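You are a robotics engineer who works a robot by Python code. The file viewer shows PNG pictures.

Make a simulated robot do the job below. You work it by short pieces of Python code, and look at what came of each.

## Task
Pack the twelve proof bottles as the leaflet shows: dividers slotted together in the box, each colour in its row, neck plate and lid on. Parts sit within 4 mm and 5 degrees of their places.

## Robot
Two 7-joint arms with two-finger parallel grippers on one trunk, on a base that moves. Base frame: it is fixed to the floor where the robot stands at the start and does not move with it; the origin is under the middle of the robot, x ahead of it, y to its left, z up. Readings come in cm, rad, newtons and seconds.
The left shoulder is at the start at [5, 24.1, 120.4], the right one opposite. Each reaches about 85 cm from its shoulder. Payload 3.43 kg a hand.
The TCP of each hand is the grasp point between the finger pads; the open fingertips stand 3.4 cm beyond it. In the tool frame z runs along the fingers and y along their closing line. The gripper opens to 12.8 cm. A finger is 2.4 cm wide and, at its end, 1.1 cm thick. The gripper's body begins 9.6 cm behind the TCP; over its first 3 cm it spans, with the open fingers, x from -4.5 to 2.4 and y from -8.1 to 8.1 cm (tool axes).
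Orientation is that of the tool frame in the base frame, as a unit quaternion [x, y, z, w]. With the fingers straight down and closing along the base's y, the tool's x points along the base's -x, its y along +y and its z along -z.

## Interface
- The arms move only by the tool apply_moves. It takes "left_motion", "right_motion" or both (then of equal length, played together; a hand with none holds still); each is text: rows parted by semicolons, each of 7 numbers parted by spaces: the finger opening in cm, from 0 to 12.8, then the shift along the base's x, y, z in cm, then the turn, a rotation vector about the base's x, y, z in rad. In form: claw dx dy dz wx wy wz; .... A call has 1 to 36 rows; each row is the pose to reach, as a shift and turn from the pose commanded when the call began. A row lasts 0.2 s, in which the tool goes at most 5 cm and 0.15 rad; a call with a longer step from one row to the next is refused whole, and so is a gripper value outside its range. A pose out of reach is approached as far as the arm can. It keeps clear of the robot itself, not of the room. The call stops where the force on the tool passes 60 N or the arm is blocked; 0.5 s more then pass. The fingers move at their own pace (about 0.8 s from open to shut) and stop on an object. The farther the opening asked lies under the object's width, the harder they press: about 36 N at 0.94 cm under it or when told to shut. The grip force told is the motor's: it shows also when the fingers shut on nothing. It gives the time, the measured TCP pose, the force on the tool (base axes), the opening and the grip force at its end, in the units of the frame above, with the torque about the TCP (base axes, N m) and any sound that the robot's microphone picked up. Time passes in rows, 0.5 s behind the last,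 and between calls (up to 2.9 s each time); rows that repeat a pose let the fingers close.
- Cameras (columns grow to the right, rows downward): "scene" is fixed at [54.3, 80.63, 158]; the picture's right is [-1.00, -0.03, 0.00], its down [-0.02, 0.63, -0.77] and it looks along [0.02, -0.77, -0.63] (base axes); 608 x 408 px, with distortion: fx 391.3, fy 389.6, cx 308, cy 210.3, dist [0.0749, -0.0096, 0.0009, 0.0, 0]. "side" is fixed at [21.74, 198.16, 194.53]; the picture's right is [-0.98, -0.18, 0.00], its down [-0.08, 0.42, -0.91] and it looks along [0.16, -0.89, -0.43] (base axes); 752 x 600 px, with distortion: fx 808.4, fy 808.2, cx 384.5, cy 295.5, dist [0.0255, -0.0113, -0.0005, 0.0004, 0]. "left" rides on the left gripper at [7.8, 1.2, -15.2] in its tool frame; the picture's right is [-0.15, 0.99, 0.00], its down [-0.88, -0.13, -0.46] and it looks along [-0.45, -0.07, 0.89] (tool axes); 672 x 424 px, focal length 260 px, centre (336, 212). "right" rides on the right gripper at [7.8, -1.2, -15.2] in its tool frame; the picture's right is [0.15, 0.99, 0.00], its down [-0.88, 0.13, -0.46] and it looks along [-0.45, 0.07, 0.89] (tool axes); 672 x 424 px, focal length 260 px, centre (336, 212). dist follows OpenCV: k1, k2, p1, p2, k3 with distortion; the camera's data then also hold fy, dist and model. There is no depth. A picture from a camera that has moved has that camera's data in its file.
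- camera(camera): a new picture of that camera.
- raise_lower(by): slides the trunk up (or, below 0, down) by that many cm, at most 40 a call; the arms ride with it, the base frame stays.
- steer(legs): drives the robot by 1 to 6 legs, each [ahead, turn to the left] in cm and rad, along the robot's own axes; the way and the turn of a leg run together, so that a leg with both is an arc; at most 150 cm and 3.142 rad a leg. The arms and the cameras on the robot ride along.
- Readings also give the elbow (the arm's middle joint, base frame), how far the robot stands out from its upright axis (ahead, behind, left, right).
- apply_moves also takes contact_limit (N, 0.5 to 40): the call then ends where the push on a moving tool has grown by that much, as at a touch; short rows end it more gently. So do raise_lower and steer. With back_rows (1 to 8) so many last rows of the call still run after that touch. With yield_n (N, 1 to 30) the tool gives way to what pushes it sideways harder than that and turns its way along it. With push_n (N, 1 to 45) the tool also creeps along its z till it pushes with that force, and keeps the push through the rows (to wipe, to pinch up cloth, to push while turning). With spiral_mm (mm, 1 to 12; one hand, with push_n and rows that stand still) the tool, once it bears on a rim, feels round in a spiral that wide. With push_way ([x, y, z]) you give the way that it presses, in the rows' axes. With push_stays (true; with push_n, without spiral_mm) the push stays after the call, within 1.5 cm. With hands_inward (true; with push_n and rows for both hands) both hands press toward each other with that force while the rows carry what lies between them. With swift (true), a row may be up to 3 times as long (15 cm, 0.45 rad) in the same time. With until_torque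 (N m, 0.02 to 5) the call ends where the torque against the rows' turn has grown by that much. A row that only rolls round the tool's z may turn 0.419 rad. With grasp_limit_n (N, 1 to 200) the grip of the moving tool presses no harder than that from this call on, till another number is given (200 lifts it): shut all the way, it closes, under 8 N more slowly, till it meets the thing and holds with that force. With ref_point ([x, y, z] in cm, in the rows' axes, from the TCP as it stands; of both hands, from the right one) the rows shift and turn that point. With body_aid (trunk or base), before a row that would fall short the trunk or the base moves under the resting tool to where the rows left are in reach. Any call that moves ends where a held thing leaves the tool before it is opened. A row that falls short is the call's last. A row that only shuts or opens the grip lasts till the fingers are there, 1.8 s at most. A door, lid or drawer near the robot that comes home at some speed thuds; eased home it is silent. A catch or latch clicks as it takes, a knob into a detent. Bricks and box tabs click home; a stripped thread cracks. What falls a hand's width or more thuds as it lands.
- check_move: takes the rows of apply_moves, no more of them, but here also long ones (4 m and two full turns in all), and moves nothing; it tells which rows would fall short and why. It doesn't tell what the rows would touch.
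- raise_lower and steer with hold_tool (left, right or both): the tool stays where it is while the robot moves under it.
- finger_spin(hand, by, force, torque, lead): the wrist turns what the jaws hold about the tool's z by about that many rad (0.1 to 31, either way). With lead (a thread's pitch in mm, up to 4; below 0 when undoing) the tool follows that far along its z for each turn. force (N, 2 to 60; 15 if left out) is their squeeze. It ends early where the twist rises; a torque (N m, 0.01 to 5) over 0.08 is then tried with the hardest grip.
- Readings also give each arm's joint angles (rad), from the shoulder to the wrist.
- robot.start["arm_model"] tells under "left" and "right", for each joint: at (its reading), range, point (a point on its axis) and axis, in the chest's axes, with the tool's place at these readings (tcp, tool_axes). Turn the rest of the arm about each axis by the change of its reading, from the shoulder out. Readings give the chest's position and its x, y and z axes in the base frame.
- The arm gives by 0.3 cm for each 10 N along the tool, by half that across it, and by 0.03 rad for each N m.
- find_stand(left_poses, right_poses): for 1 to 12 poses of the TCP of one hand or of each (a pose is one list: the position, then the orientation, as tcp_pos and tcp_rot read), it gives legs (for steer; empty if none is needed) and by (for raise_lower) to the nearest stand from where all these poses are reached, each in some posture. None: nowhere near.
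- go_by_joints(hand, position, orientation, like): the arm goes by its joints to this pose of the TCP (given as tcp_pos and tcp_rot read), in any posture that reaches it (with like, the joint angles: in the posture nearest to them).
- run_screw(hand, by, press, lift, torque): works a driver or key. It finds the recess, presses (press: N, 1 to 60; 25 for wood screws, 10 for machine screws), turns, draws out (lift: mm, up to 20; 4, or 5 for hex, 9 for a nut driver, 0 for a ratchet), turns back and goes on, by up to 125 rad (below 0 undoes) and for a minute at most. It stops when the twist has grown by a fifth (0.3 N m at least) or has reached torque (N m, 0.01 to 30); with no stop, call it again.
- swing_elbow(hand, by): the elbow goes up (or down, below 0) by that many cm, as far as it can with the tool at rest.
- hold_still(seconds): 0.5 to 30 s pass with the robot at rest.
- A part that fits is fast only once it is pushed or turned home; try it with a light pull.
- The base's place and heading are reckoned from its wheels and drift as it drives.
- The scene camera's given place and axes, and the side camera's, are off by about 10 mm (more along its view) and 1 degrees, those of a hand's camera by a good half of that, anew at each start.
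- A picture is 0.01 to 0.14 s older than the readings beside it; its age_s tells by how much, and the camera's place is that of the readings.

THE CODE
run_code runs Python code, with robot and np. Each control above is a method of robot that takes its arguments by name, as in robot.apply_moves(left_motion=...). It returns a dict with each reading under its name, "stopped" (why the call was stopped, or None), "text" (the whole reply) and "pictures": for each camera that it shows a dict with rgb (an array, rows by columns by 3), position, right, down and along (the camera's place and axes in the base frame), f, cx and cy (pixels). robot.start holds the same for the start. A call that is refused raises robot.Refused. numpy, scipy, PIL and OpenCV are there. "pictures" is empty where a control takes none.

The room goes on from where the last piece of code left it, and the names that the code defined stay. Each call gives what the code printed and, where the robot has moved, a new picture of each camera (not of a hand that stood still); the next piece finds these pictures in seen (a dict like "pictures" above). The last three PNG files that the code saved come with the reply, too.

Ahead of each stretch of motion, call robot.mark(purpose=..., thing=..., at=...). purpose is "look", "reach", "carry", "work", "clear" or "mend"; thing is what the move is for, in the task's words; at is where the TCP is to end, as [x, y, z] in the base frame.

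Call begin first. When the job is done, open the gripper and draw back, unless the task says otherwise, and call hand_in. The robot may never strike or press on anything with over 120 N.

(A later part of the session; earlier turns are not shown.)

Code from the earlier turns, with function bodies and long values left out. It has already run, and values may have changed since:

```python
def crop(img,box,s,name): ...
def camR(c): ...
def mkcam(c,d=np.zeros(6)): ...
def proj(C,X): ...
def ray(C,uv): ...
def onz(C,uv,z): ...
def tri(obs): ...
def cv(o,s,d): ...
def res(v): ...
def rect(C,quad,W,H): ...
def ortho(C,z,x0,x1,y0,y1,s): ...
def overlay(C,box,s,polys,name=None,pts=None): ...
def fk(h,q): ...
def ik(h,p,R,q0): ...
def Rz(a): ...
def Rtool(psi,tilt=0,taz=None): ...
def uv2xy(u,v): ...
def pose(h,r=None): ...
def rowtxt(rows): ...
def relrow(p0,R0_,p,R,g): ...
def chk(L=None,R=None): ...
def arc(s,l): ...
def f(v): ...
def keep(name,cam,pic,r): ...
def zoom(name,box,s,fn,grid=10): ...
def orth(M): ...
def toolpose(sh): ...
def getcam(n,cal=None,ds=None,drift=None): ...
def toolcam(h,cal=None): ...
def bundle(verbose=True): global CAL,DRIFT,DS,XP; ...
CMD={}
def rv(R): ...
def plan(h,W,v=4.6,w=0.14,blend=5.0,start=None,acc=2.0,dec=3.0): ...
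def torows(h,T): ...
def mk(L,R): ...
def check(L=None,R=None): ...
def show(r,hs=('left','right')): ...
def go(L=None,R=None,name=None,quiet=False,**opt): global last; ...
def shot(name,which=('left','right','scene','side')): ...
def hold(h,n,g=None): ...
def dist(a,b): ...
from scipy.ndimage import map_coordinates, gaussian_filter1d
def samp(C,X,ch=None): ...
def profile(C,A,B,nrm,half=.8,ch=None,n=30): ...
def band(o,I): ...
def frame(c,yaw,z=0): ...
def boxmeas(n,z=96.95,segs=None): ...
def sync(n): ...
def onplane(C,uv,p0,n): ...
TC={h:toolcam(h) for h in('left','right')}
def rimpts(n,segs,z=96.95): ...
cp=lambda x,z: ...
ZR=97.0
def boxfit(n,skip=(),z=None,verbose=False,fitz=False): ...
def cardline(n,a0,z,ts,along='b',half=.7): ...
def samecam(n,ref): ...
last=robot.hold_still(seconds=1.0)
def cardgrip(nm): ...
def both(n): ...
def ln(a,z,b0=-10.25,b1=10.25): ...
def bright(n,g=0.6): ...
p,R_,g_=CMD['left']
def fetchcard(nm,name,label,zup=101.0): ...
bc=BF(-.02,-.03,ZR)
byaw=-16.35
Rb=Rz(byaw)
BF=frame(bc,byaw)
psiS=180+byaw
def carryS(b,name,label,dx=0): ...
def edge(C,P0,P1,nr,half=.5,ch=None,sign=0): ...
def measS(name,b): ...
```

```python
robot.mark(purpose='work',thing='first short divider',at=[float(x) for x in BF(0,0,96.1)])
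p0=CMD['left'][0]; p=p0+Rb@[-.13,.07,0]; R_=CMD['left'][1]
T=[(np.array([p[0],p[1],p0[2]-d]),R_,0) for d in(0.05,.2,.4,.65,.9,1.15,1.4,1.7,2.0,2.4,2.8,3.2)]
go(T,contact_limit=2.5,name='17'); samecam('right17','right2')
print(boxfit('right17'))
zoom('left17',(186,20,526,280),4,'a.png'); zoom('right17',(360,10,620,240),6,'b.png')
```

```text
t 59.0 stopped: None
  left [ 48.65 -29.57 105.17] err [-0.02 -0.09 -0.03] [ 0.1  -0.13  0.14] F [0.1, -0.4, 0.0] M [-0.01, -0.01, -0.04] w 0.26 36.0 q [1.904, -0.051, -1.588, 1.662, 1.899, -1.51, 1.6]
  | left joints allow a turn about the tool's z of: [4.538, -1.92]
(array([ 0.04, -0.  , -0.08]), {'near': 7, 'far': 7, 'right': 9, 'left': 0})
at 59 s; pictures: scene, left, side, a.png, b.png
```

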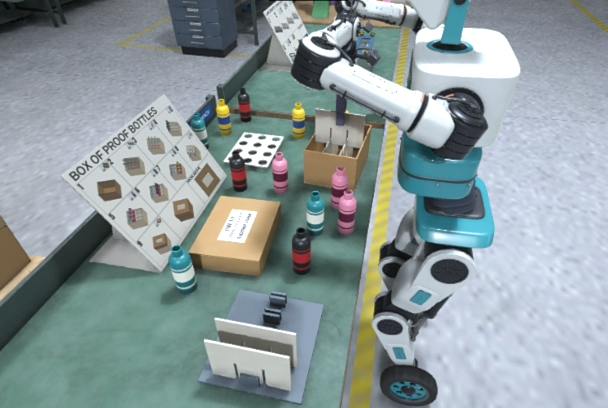

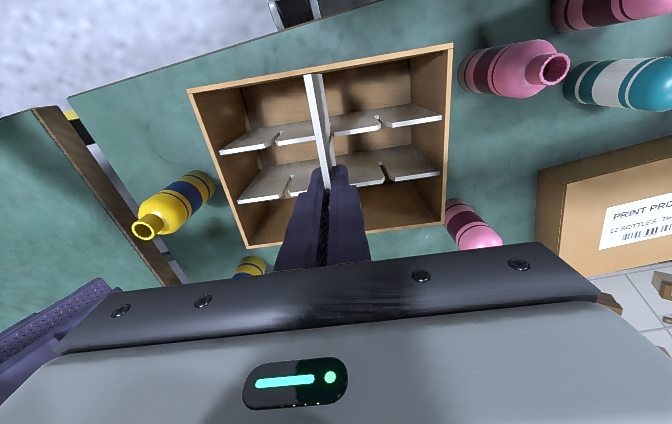

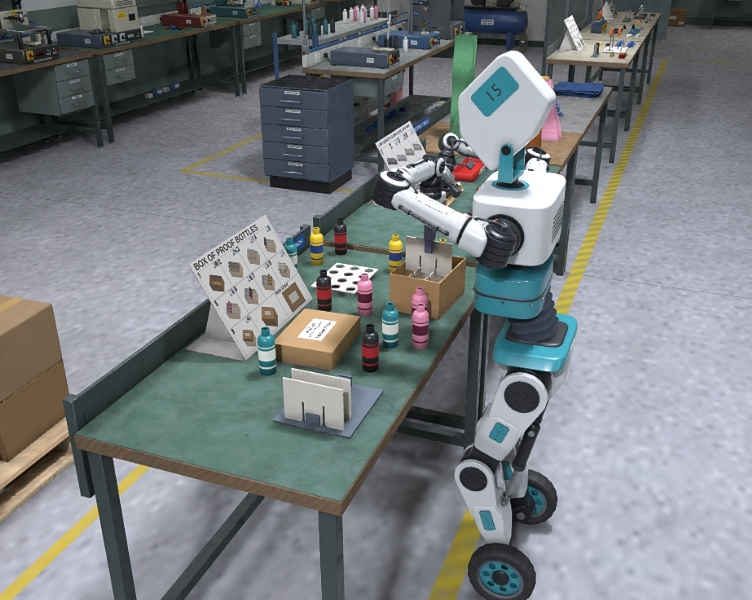

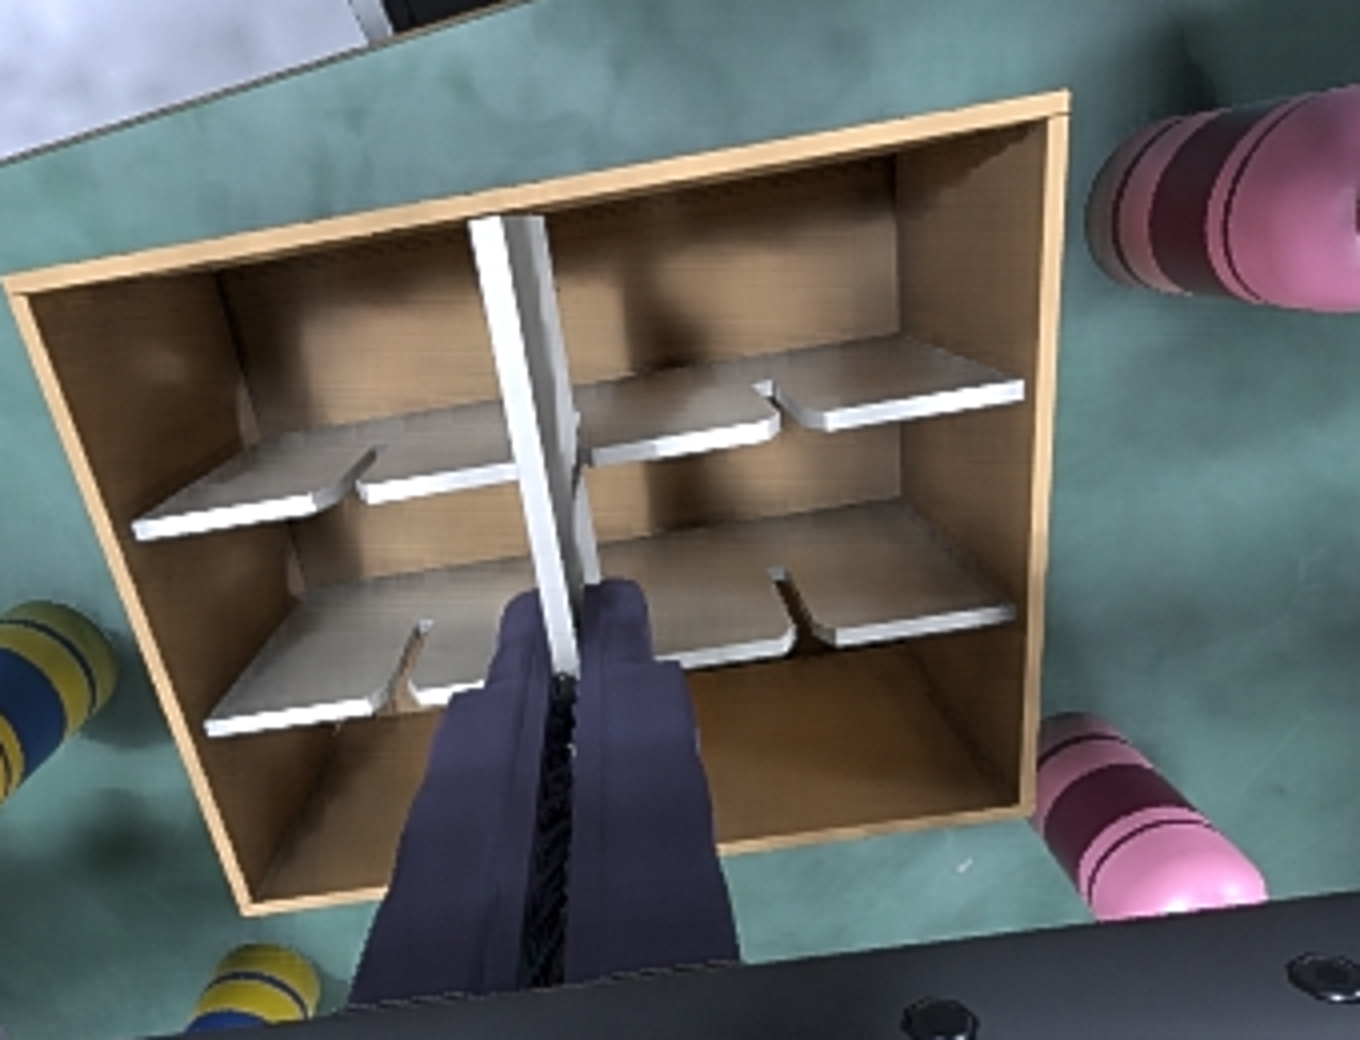

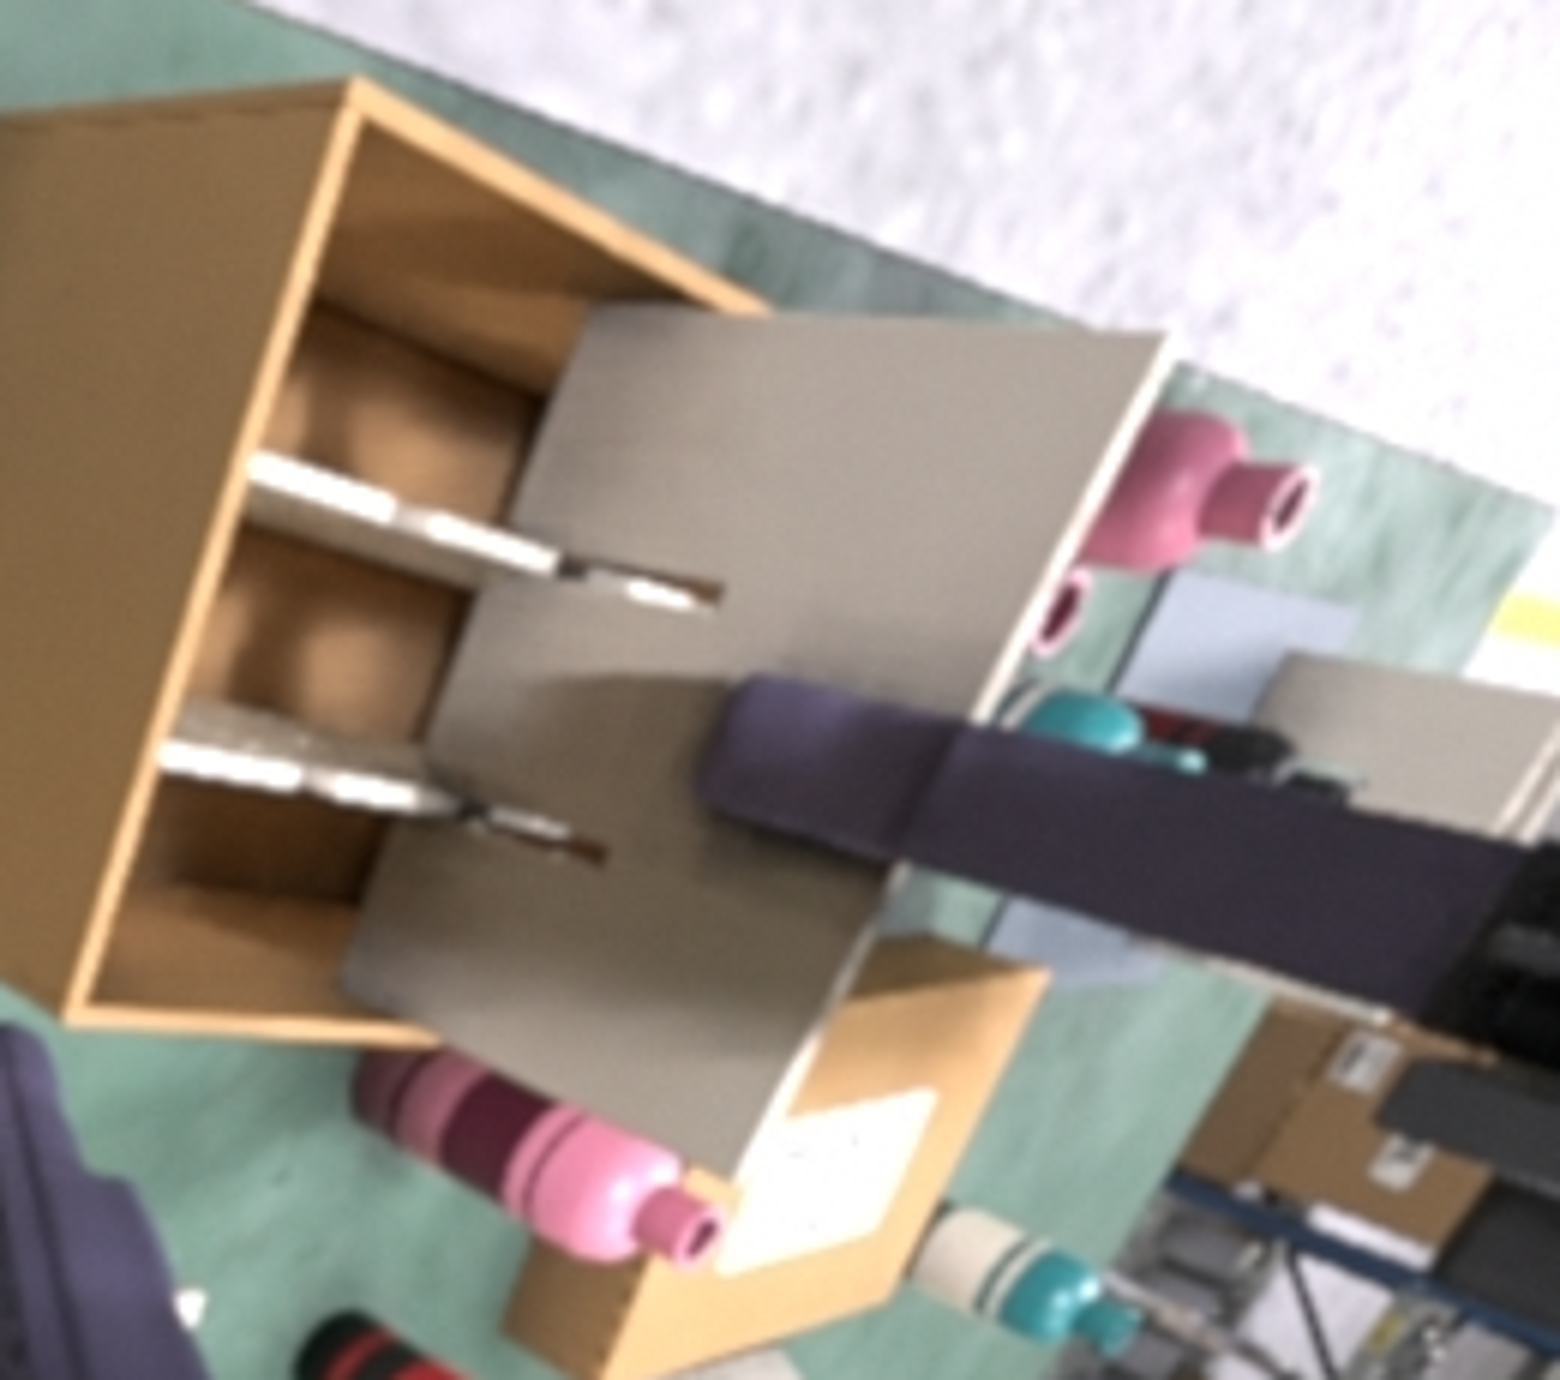

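```python
def slide(p,name,lim=4.0,z0=None):
    R_=CMD['left'][1]; z0=CMD['left'][0][2]
    zs=list(np.arange(z0-.5,96.6,-.5))+[96.45,96.3,96.15,96.0,95.85,95.7]
    T=[(np.array([p[0],p[1],z]),R_,0) for z in zs]
    go(T,contact_limit=lim,name=name); samecam('right'+name,'right2')
    CMD['left']=(np.array([p[0],p[1],CMD['left'][0][2]]),R_,0)
    print(len(T),boxfit('right'+name))
slide(CMD['left'][0]+Rb@[-.04,0,0],'18')
zoom('left18',(136,0,536,280),4,'a.png'); zoom('right18',(360,10,620,240),6,'b.png')
```

```text
t 64.2 stopped: stopped in row 23 (left hand): the force on the tool changed by as much as was asked; the commanded pose now lies on the row's line, as far along as the tool got
  left [ 48.61 -29.5   95.97] err [0. 0. 0.] [-0.03 -0.23  0.14] F [0.6, 1.0, 0.1] M [-0.02, 0.01, 0.03] w 0.26 35.8 q [1.763, -0.072, -1.749, 1.71, 1.735, -1.36, 1.648]
  | left joints allow a turn about the tool's z of: [4.538, -1.396]
  | stopped in row 23 (left hand): the force on the tool changed by as much as was asked; the commanded pose now lies on the row's line, as far along as the tool got
23 (array([ 0.1 ,  0.07, -0.12]), {'near': 13, 'far': 13, 'right': 9, 'left': 0})
at 64 s; pictures: scene, left, side, a.png, b.png
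```

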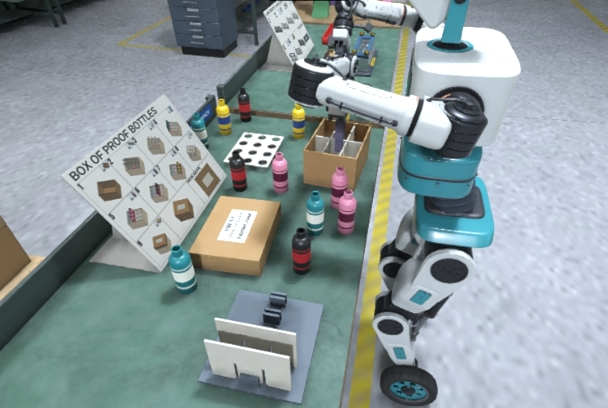

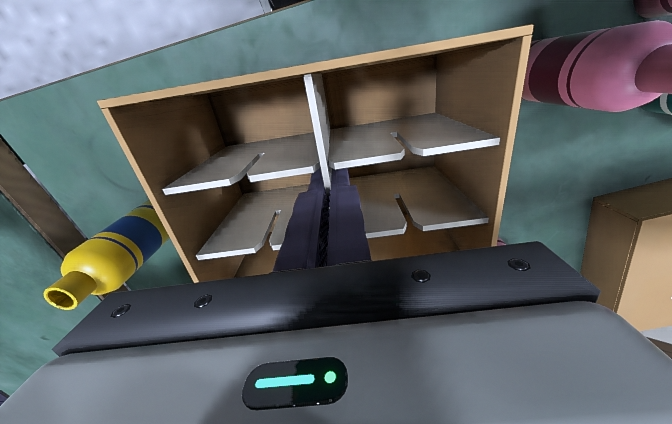

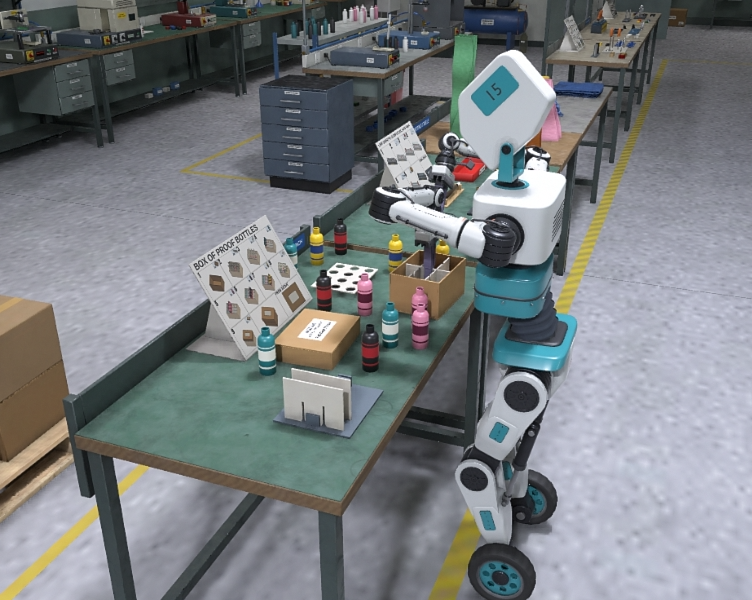

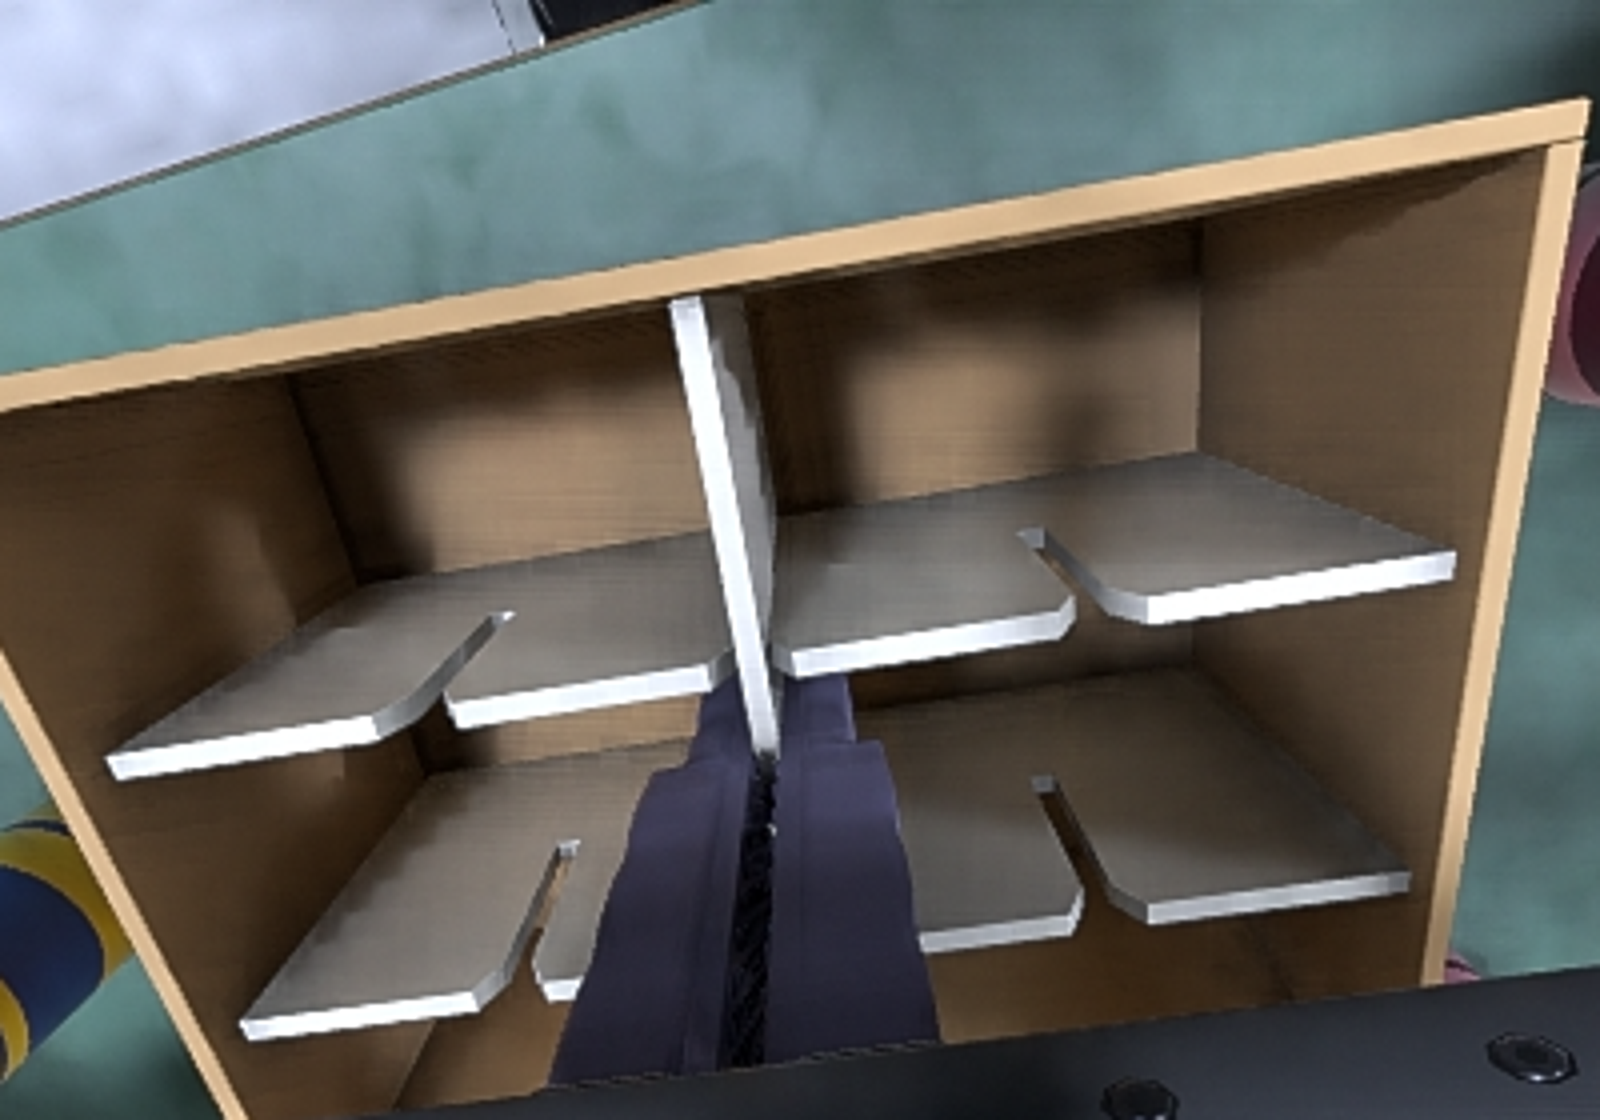

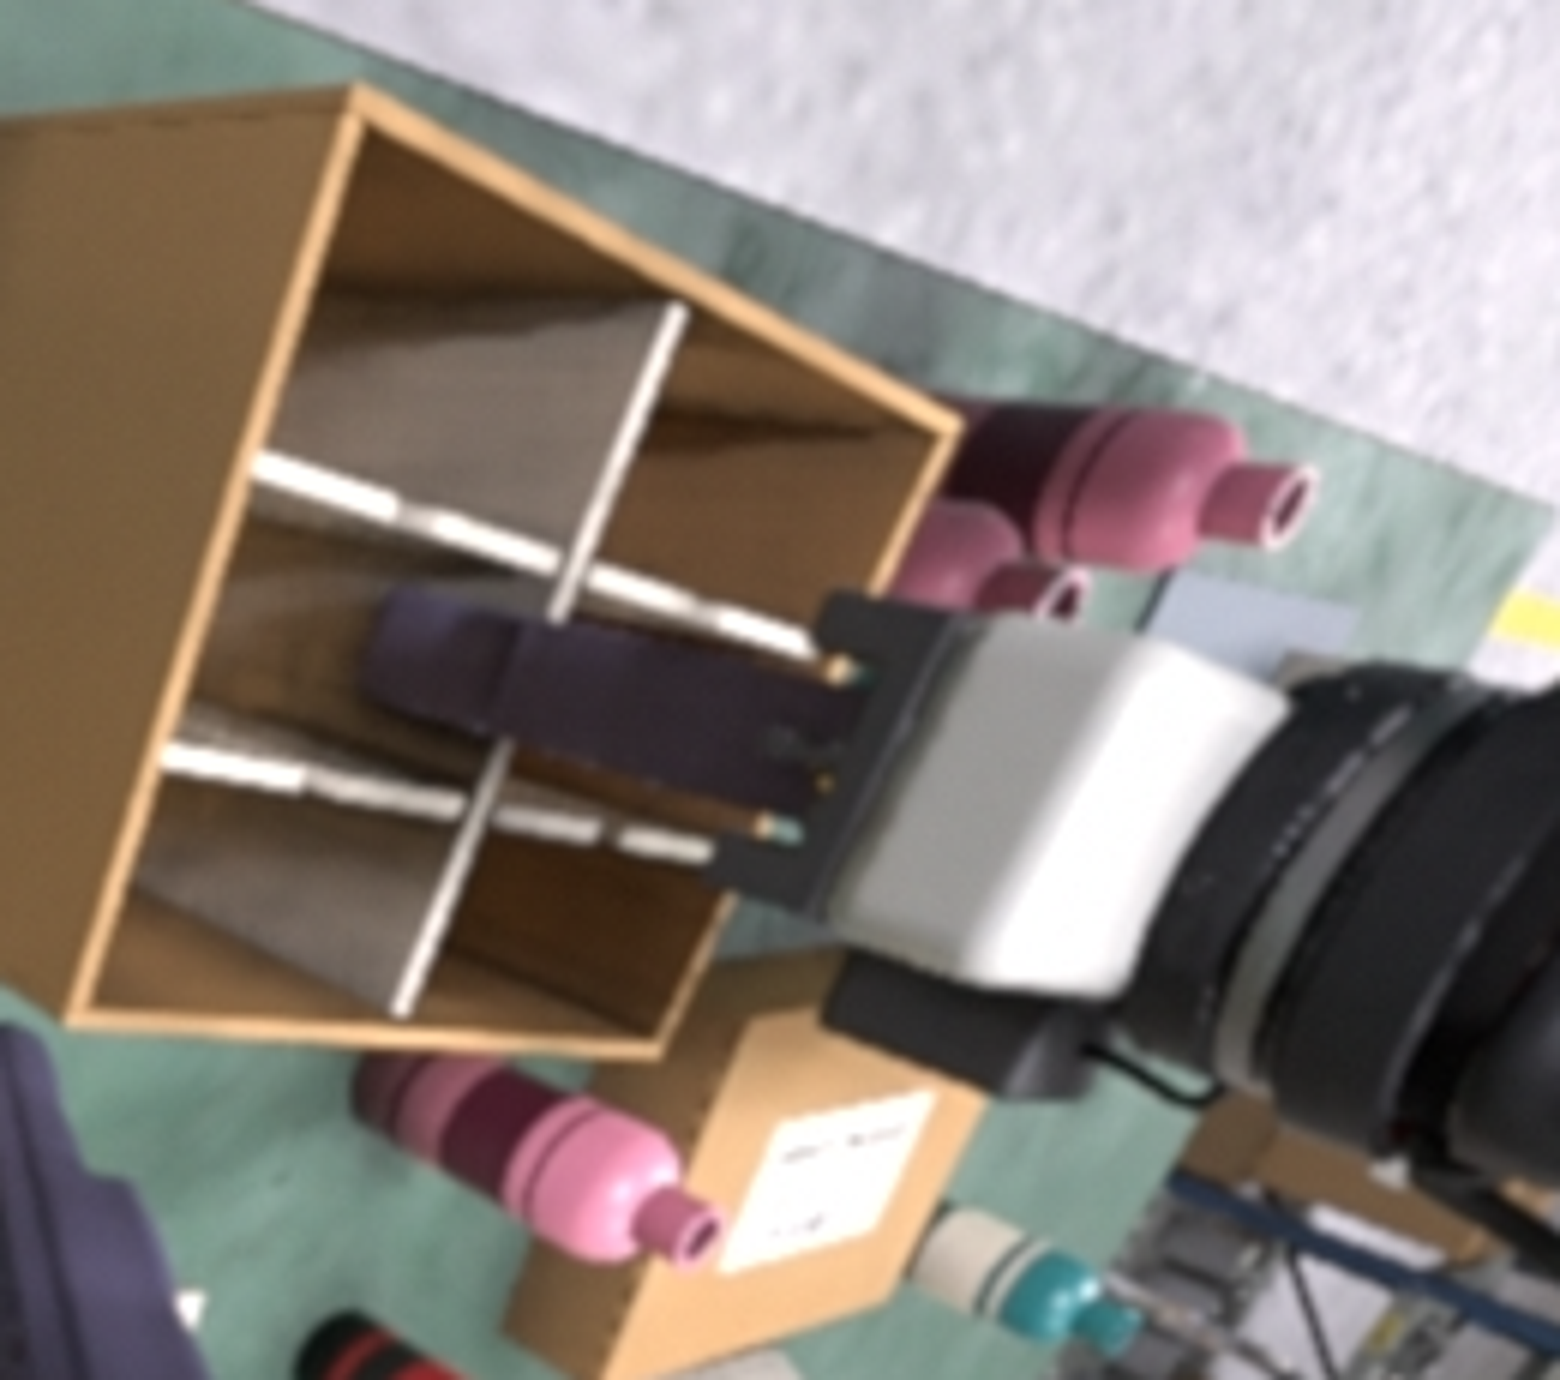

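```python
def fetchcard(nm,name,label):
    p,R_,_=CMD['left']; g=cardgrip(nm)
    robot.mark(purpose='clear',thing='short divider',at=[float(p[0]),float(p[1]),102.0])
    T=[(p,R_,1.2),(p,R_,1.8)]+plan('left',[([p[0],p[1],101],None,2.0,3.0),([p[0],p[1],105.5],None,2.4),([g[0],g[1],106],Rtool(169.41),2.4),([g[0],g[1],100.5],None,2.4,3.0),(g,None,2.0,2.5)],blend=2.2,start=(p,R_,1.8))
    T+=[(T[-1][0],T[-1][1],0.0)]*2
    c=check(T); print(len(T),c)
    assert c.startswith('every')
    robot.mark(purpose='reach',thing=label,at=[float(x) for x in g])
    go(T,name=name); samecam('right'+name,'right2')
    assert .15<last['left_gripper_width']<.5
p,R_,g_=CMD['left']; CMD['left']=(p+[-.14,-.06,.05],R_,g_)
fetchcard('S2','19','second short divider')
b,cnt=boxfit('right19'); print(b,cnt)
bc=BF(b[0],b[1],ZR); byaw+=b[2]*.5; Rb=Rz(byaw); BF=frame(bc,byaw); psiS=180+byaw; psiL=90+byaw
carryS(-5.3,'20','second short divider',dx=-.1)
measS('20',-5.3)
```

```text
28 every row is in reach
t 71.1 stopped: None
  left [66.06 39.03 96.34] err [0.2  0.01 0.14] [0.   0.   0.04] F [0.2, 0.1, -0.8] M [0.0, 0.02, 0.01] w 0.26 36.0 q [1.573, 1.557, -1.587, 1.419, 1.573, -1.557, -0.138]
  | left joints allow a turn about the tool's z of: [2.793, -3.142]
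[ 0.09  0.06 -0.11] {'near': 13, 'far': 13, 'right': 9, 'left': 0}
24 every row is in reach
t 76.5 stopped: None
  left [ 47.47 -34.55 108.19] err [ 0.19  0.06 -0.21] [0.02 0.11 0.19] F [0.1, -0.3, 0.1] M [-0.03, 0.0, -0.02] w 0.26 36.1 q [1.922, -0.215, -1.524, 1.438, 1.916, -1.585, 1.564]
  | left joints allow a turn about the tool's z of: [4.538, -1.571]
[-0.07 -0.15  0.13] {'near': 13, 'far': 6, 'right': 8, 'left': 9} (array([-0.02, -0.  ,  0.05]), {'near': 4, 'far': 4, 'right': 9, 'left': 0})
tool in box [ 0.19 -4.99 11.17] [-0.04  0.12  0.19]
card bottom z 97.37
 right cam ends -7.72 7.67 mid -0.03
 right cam ends -7.67 7.57 mid -0.05
 slot -2.7 0.47
 slot 2.63 0.49
 long cards [(-8.5, -2.64, 0.49), (-7.0, -2.65, 0.48)] [(-8.5, 2.68, 0.54), (-7.0, 2.69, 0.51)]
 left cam: card end at tool x 7.85 -> card mid a -0.01
 long card -2.6 slots b [np.float64(-5.2), np.float64(5.48)] ends -10.24 10.42
 long card 2.65 slots b [np.float64(-5.33), np.float64(5.5)] ends -10.28 10.49
 tool b -4.99
at 76 s; pictures: scene, left, side, a.png, b.png
```

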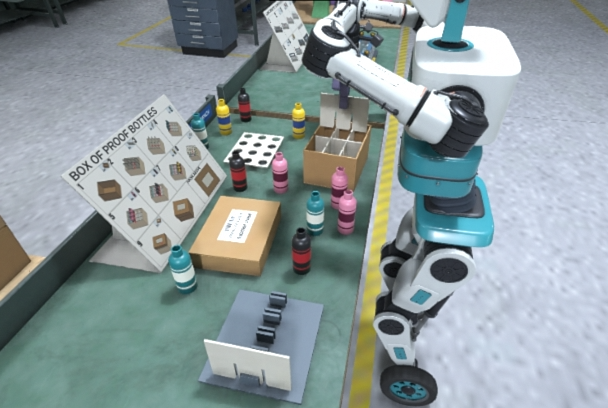

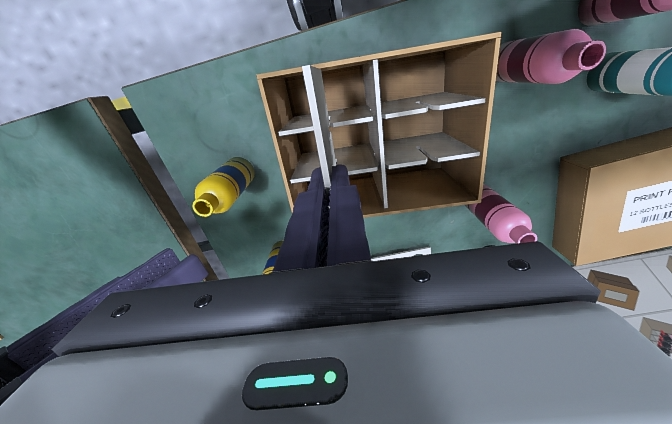

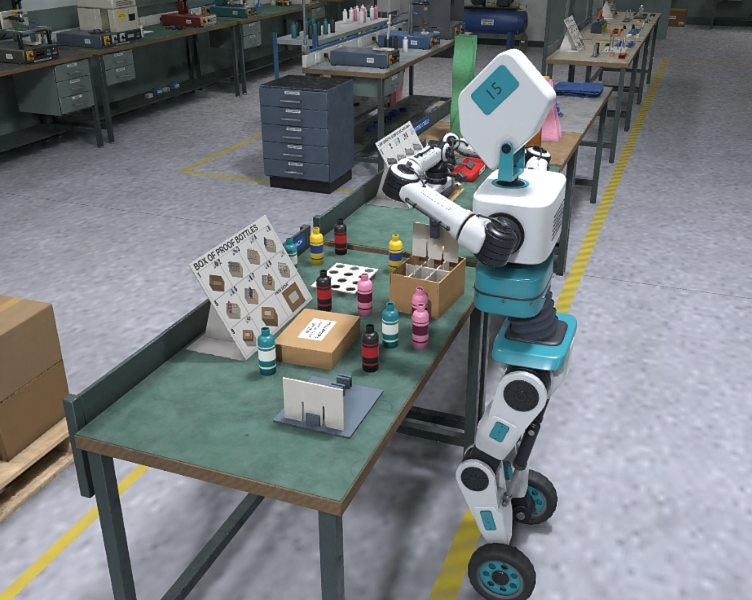

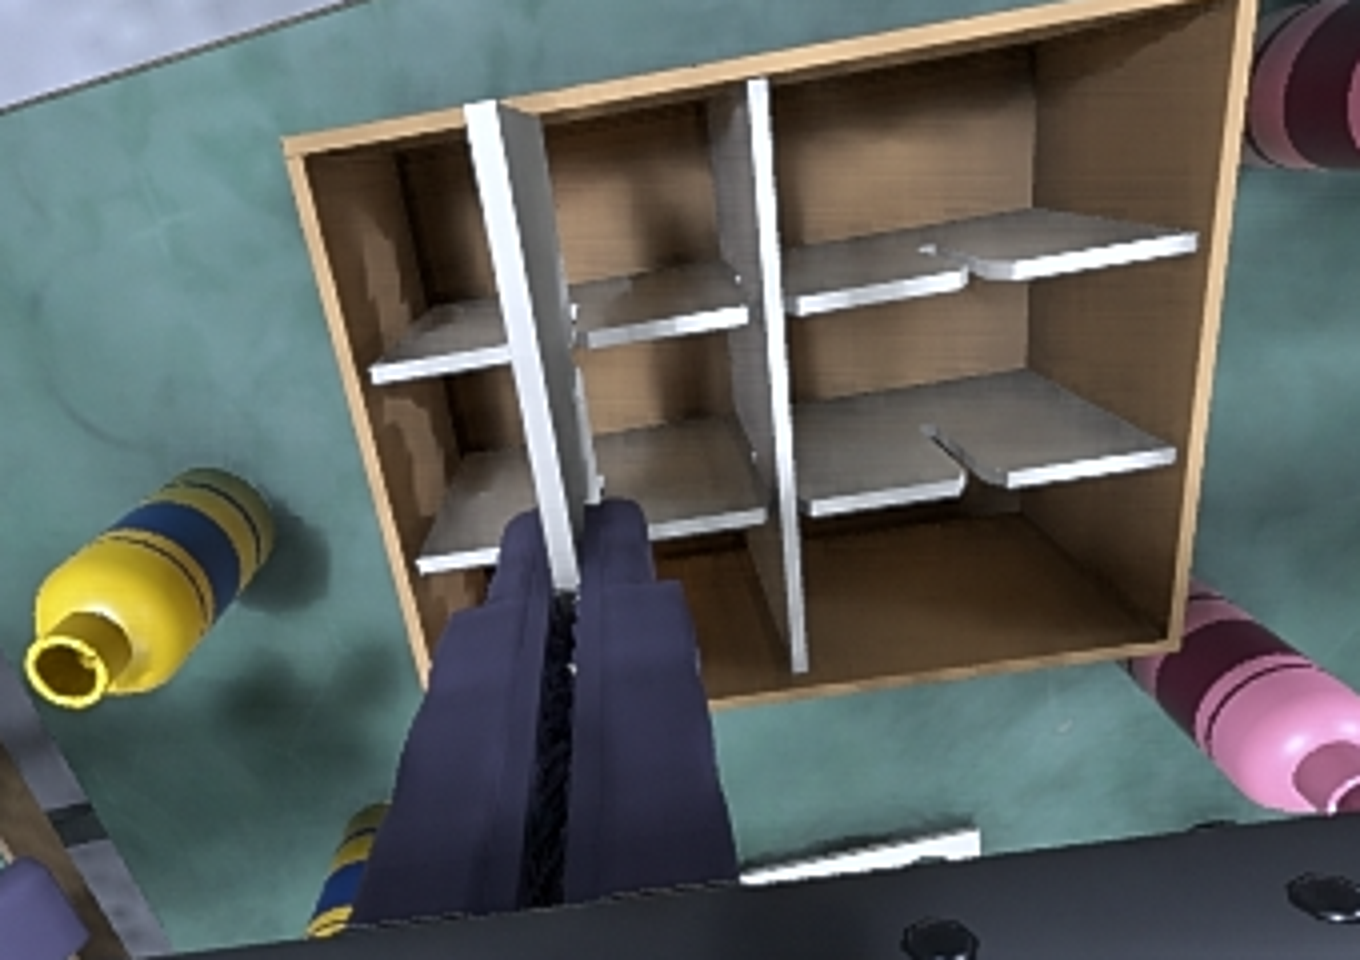

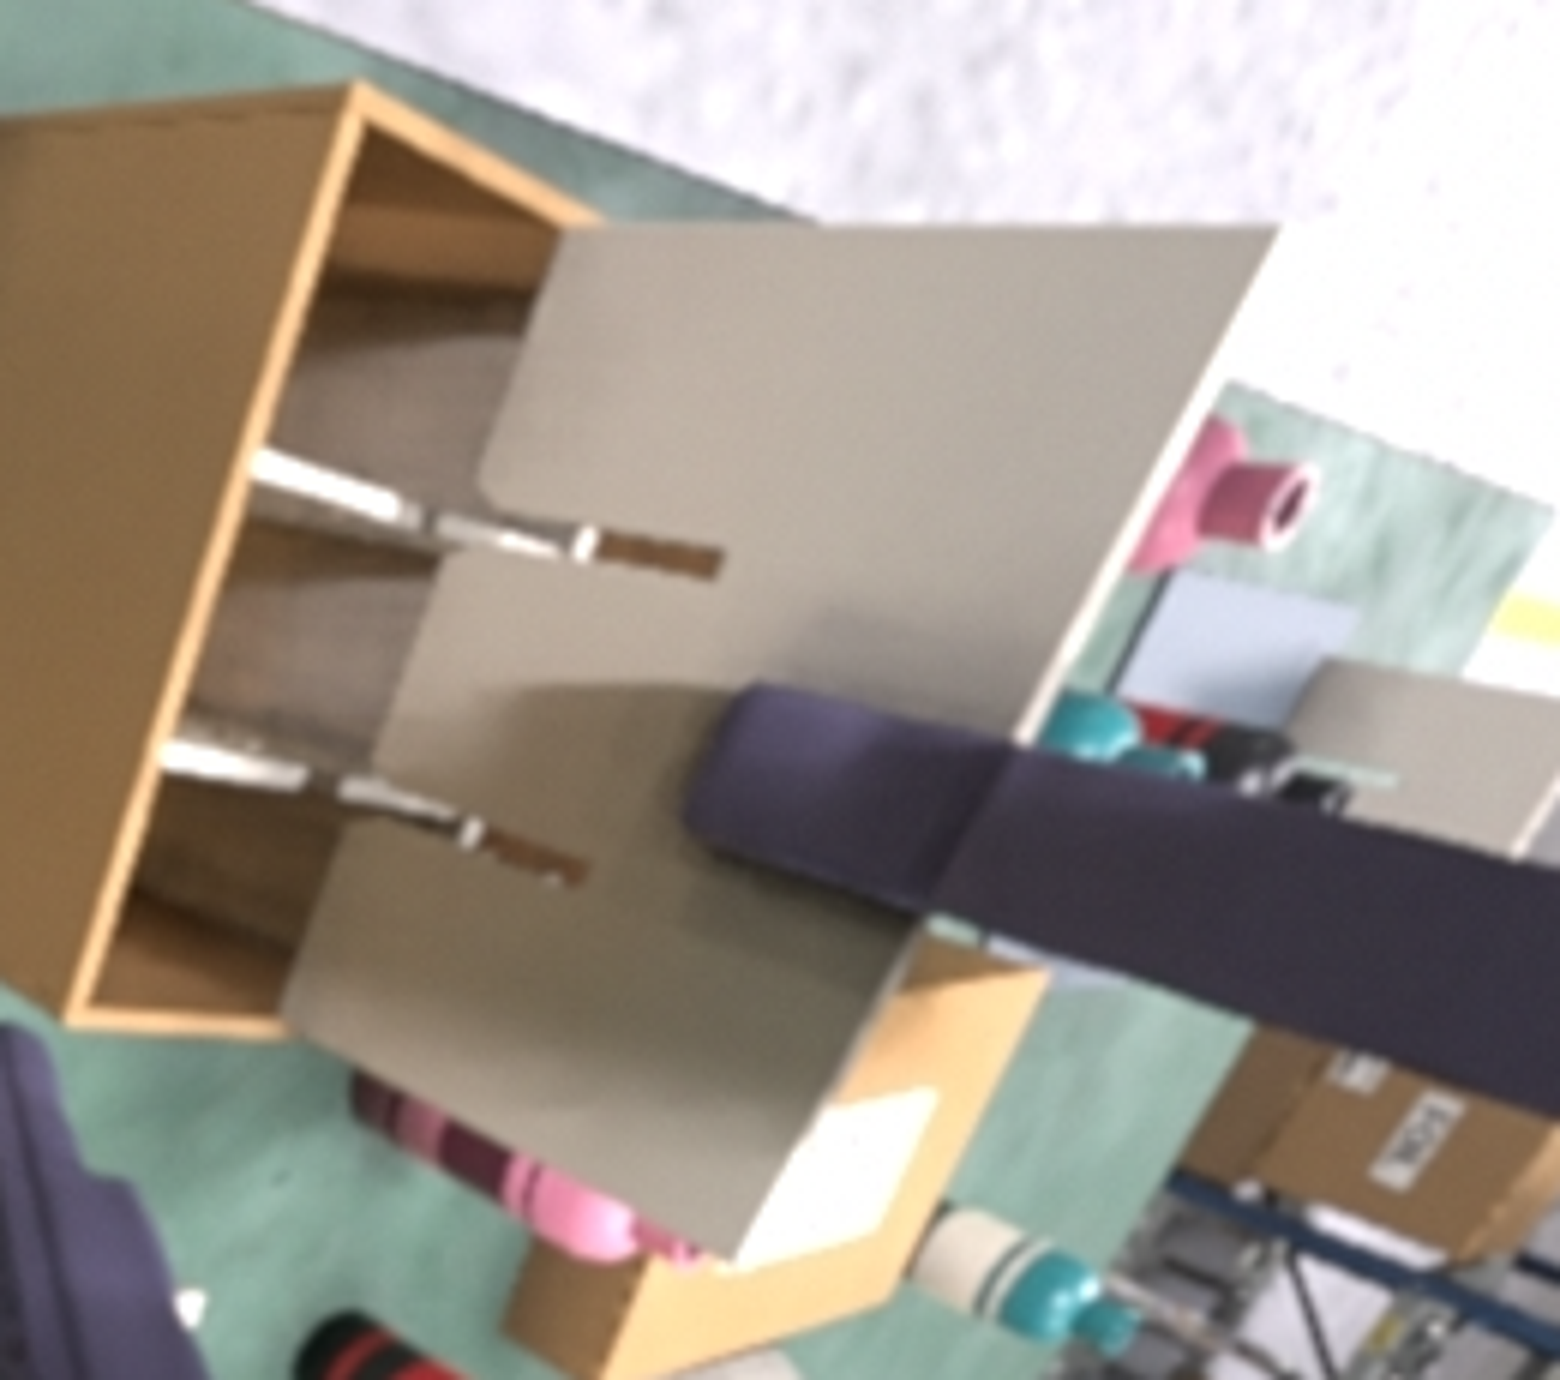

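```python
def insertS(da,db,name,label):
    p0=CMD['left'][0]; p=p0+Rb@[da,db,0]; R_=CMD['left'][1]
    robot.mark(purpose='work',thing=label,at=[float(p[0]),float(p[1]),96.1])
    zs=[p0[2]-d for d in(0.05,.25,.5,.8,1.1,1.4,1.8,2.2)]; zs+=list(np.arange(zs[-1]-.5,96.6,-.5))+[96.45,96.3,96.15,96.0,95.85,95.7]
    T=[(np.array([p[0],p[1],z]),R_,0) for z in zs]
    go(T,contact_limit=3.5,name=name); samecam('right'+name,'right2')
    CMD['left']=(np.array([p[0],p[1],CMD['left'][0][2]]),R_,0)
    print(len(T),boxfit('right'+name))
insertS(-.05,-.16,'21','second short divider')
zoom('right21',(360,10,620,240),5,'b.png')
```

```text
t 78.0 stopped: stopped in row 5 (left hand): the force on the tool changed by as much as was asked; the commanded pose now lies on the row's line, as far along as the tool got
  left [ 47.37 -34.64 107.89] err [0. 0. 0.] [0.03 0.23 0.19] F [0.6, 0.4, 0.8] M [0.01, 0.07, 0.0] w 0.26 35.8 q [1.929, -0.22, -1.541, 1.438, 1.927, -1.567, 1.562]
  | left joints allow a turn about the tool's z of: [4.538, -1.571]
  | stopped in row 5 (left hand): the force on the tool changed by as much as was asked; the commanded pose now lies on the row's line, as far along as the tool got
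33 (array([-0.02,  0.  ,  0.04]), {'near': 3, 'far': 4, 'right': 9, 'left': 0})
at 78 s; pictures: scene, left, side, b.png
```

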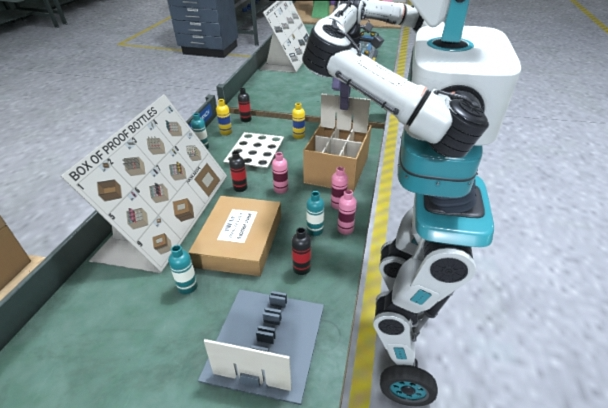

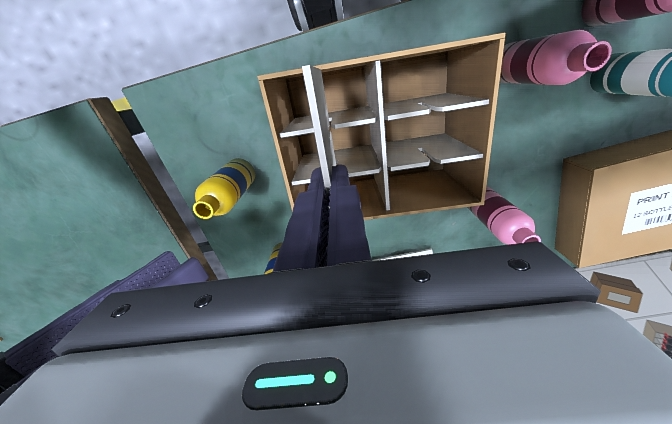

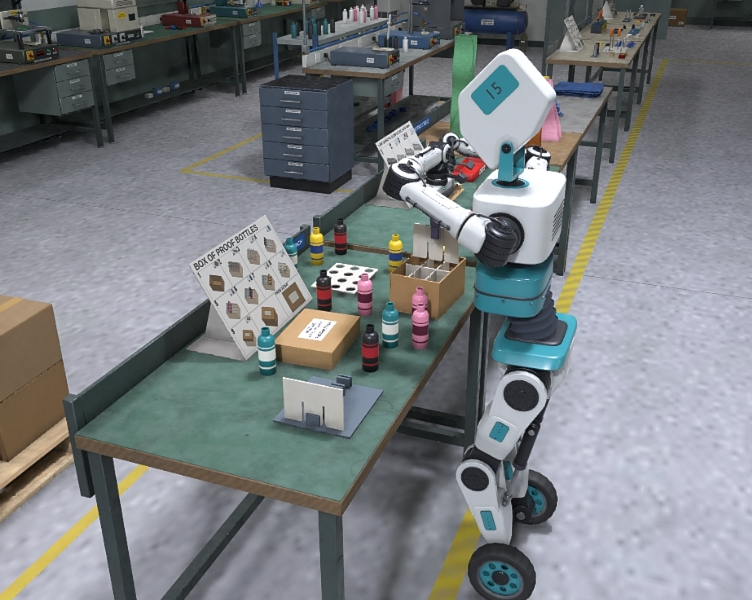

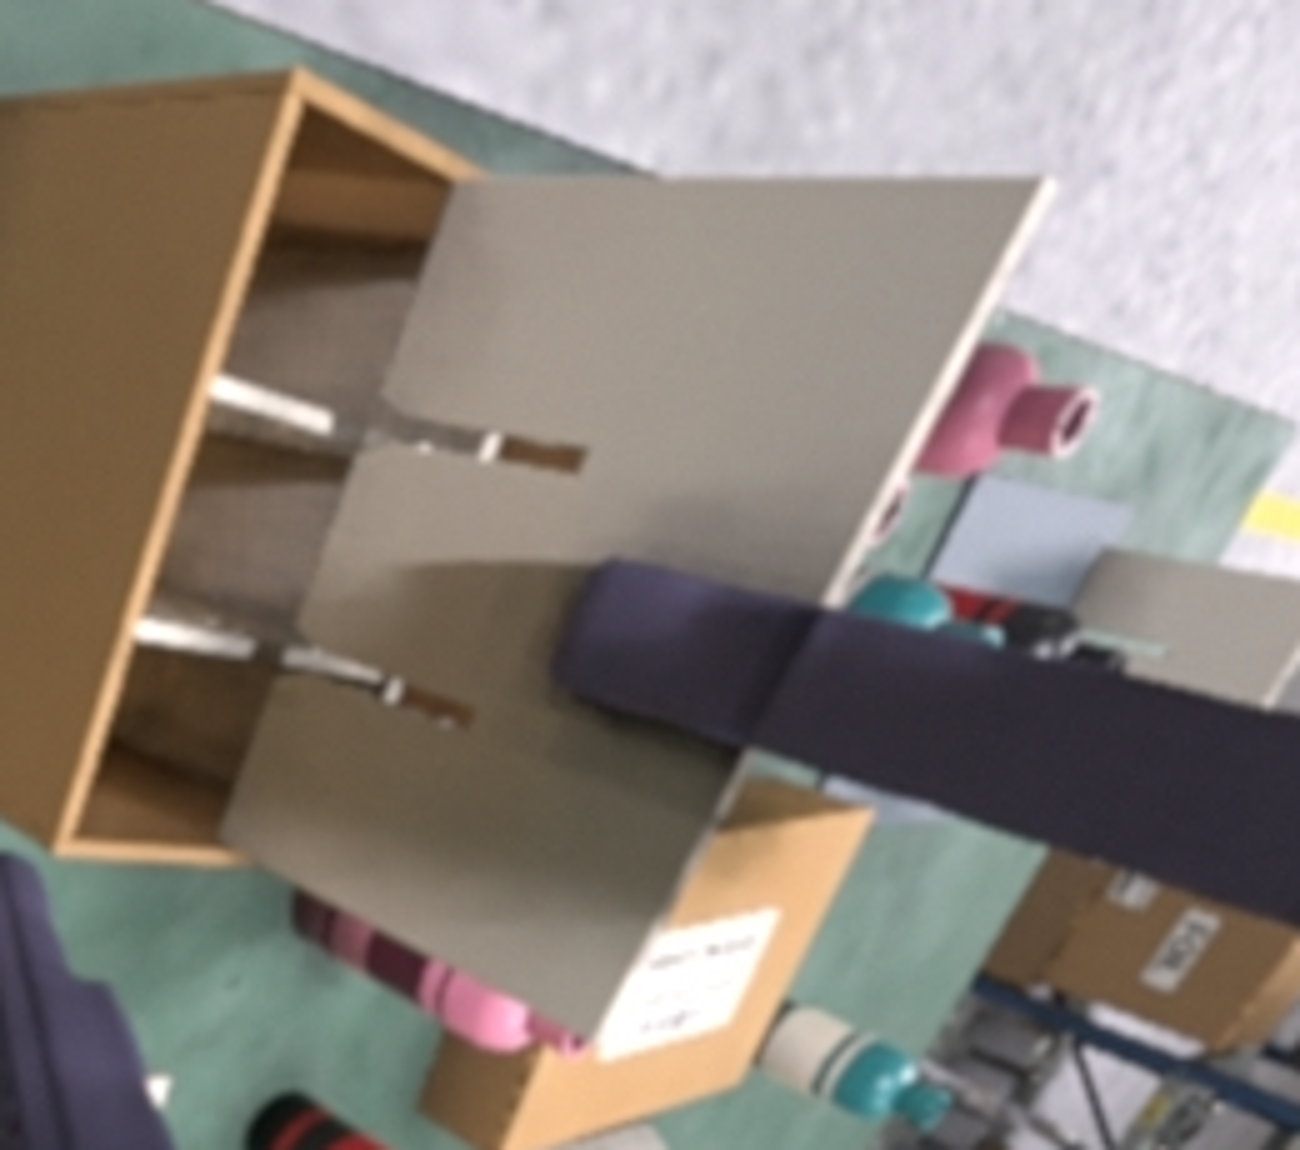

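```python
measS('21',-5.3)
zoom('left21',(280,45,360,110),14,'a.png')
```

```text
card bottom z 97.05
 right cam ends -8.08 7.55 mid -0.27
 right cam ends -7.77 7.58 mid -0.1
 slot -2.78 0.44
 slot 2.5 0.44
 long cards [(-8.5, -2.64, 0.47), (-7.0, -2.65, 0.46)] [(-8.5, 2.69, 0.51), (-7.0, 2.69, 0.48)]
 left cam: card end at tool x 7.86 -> card mid a -0.14
 long card -2.6 slots b [np.float64(-5.29), np.float64(5.48)] ends -10.26 10.48
 long card 2.65 slots b [np.float64(-5.41), np.float64(5.48)] ends -10.24 10.48
 tool b -5.17
at 78 s; pictures: a.png
```

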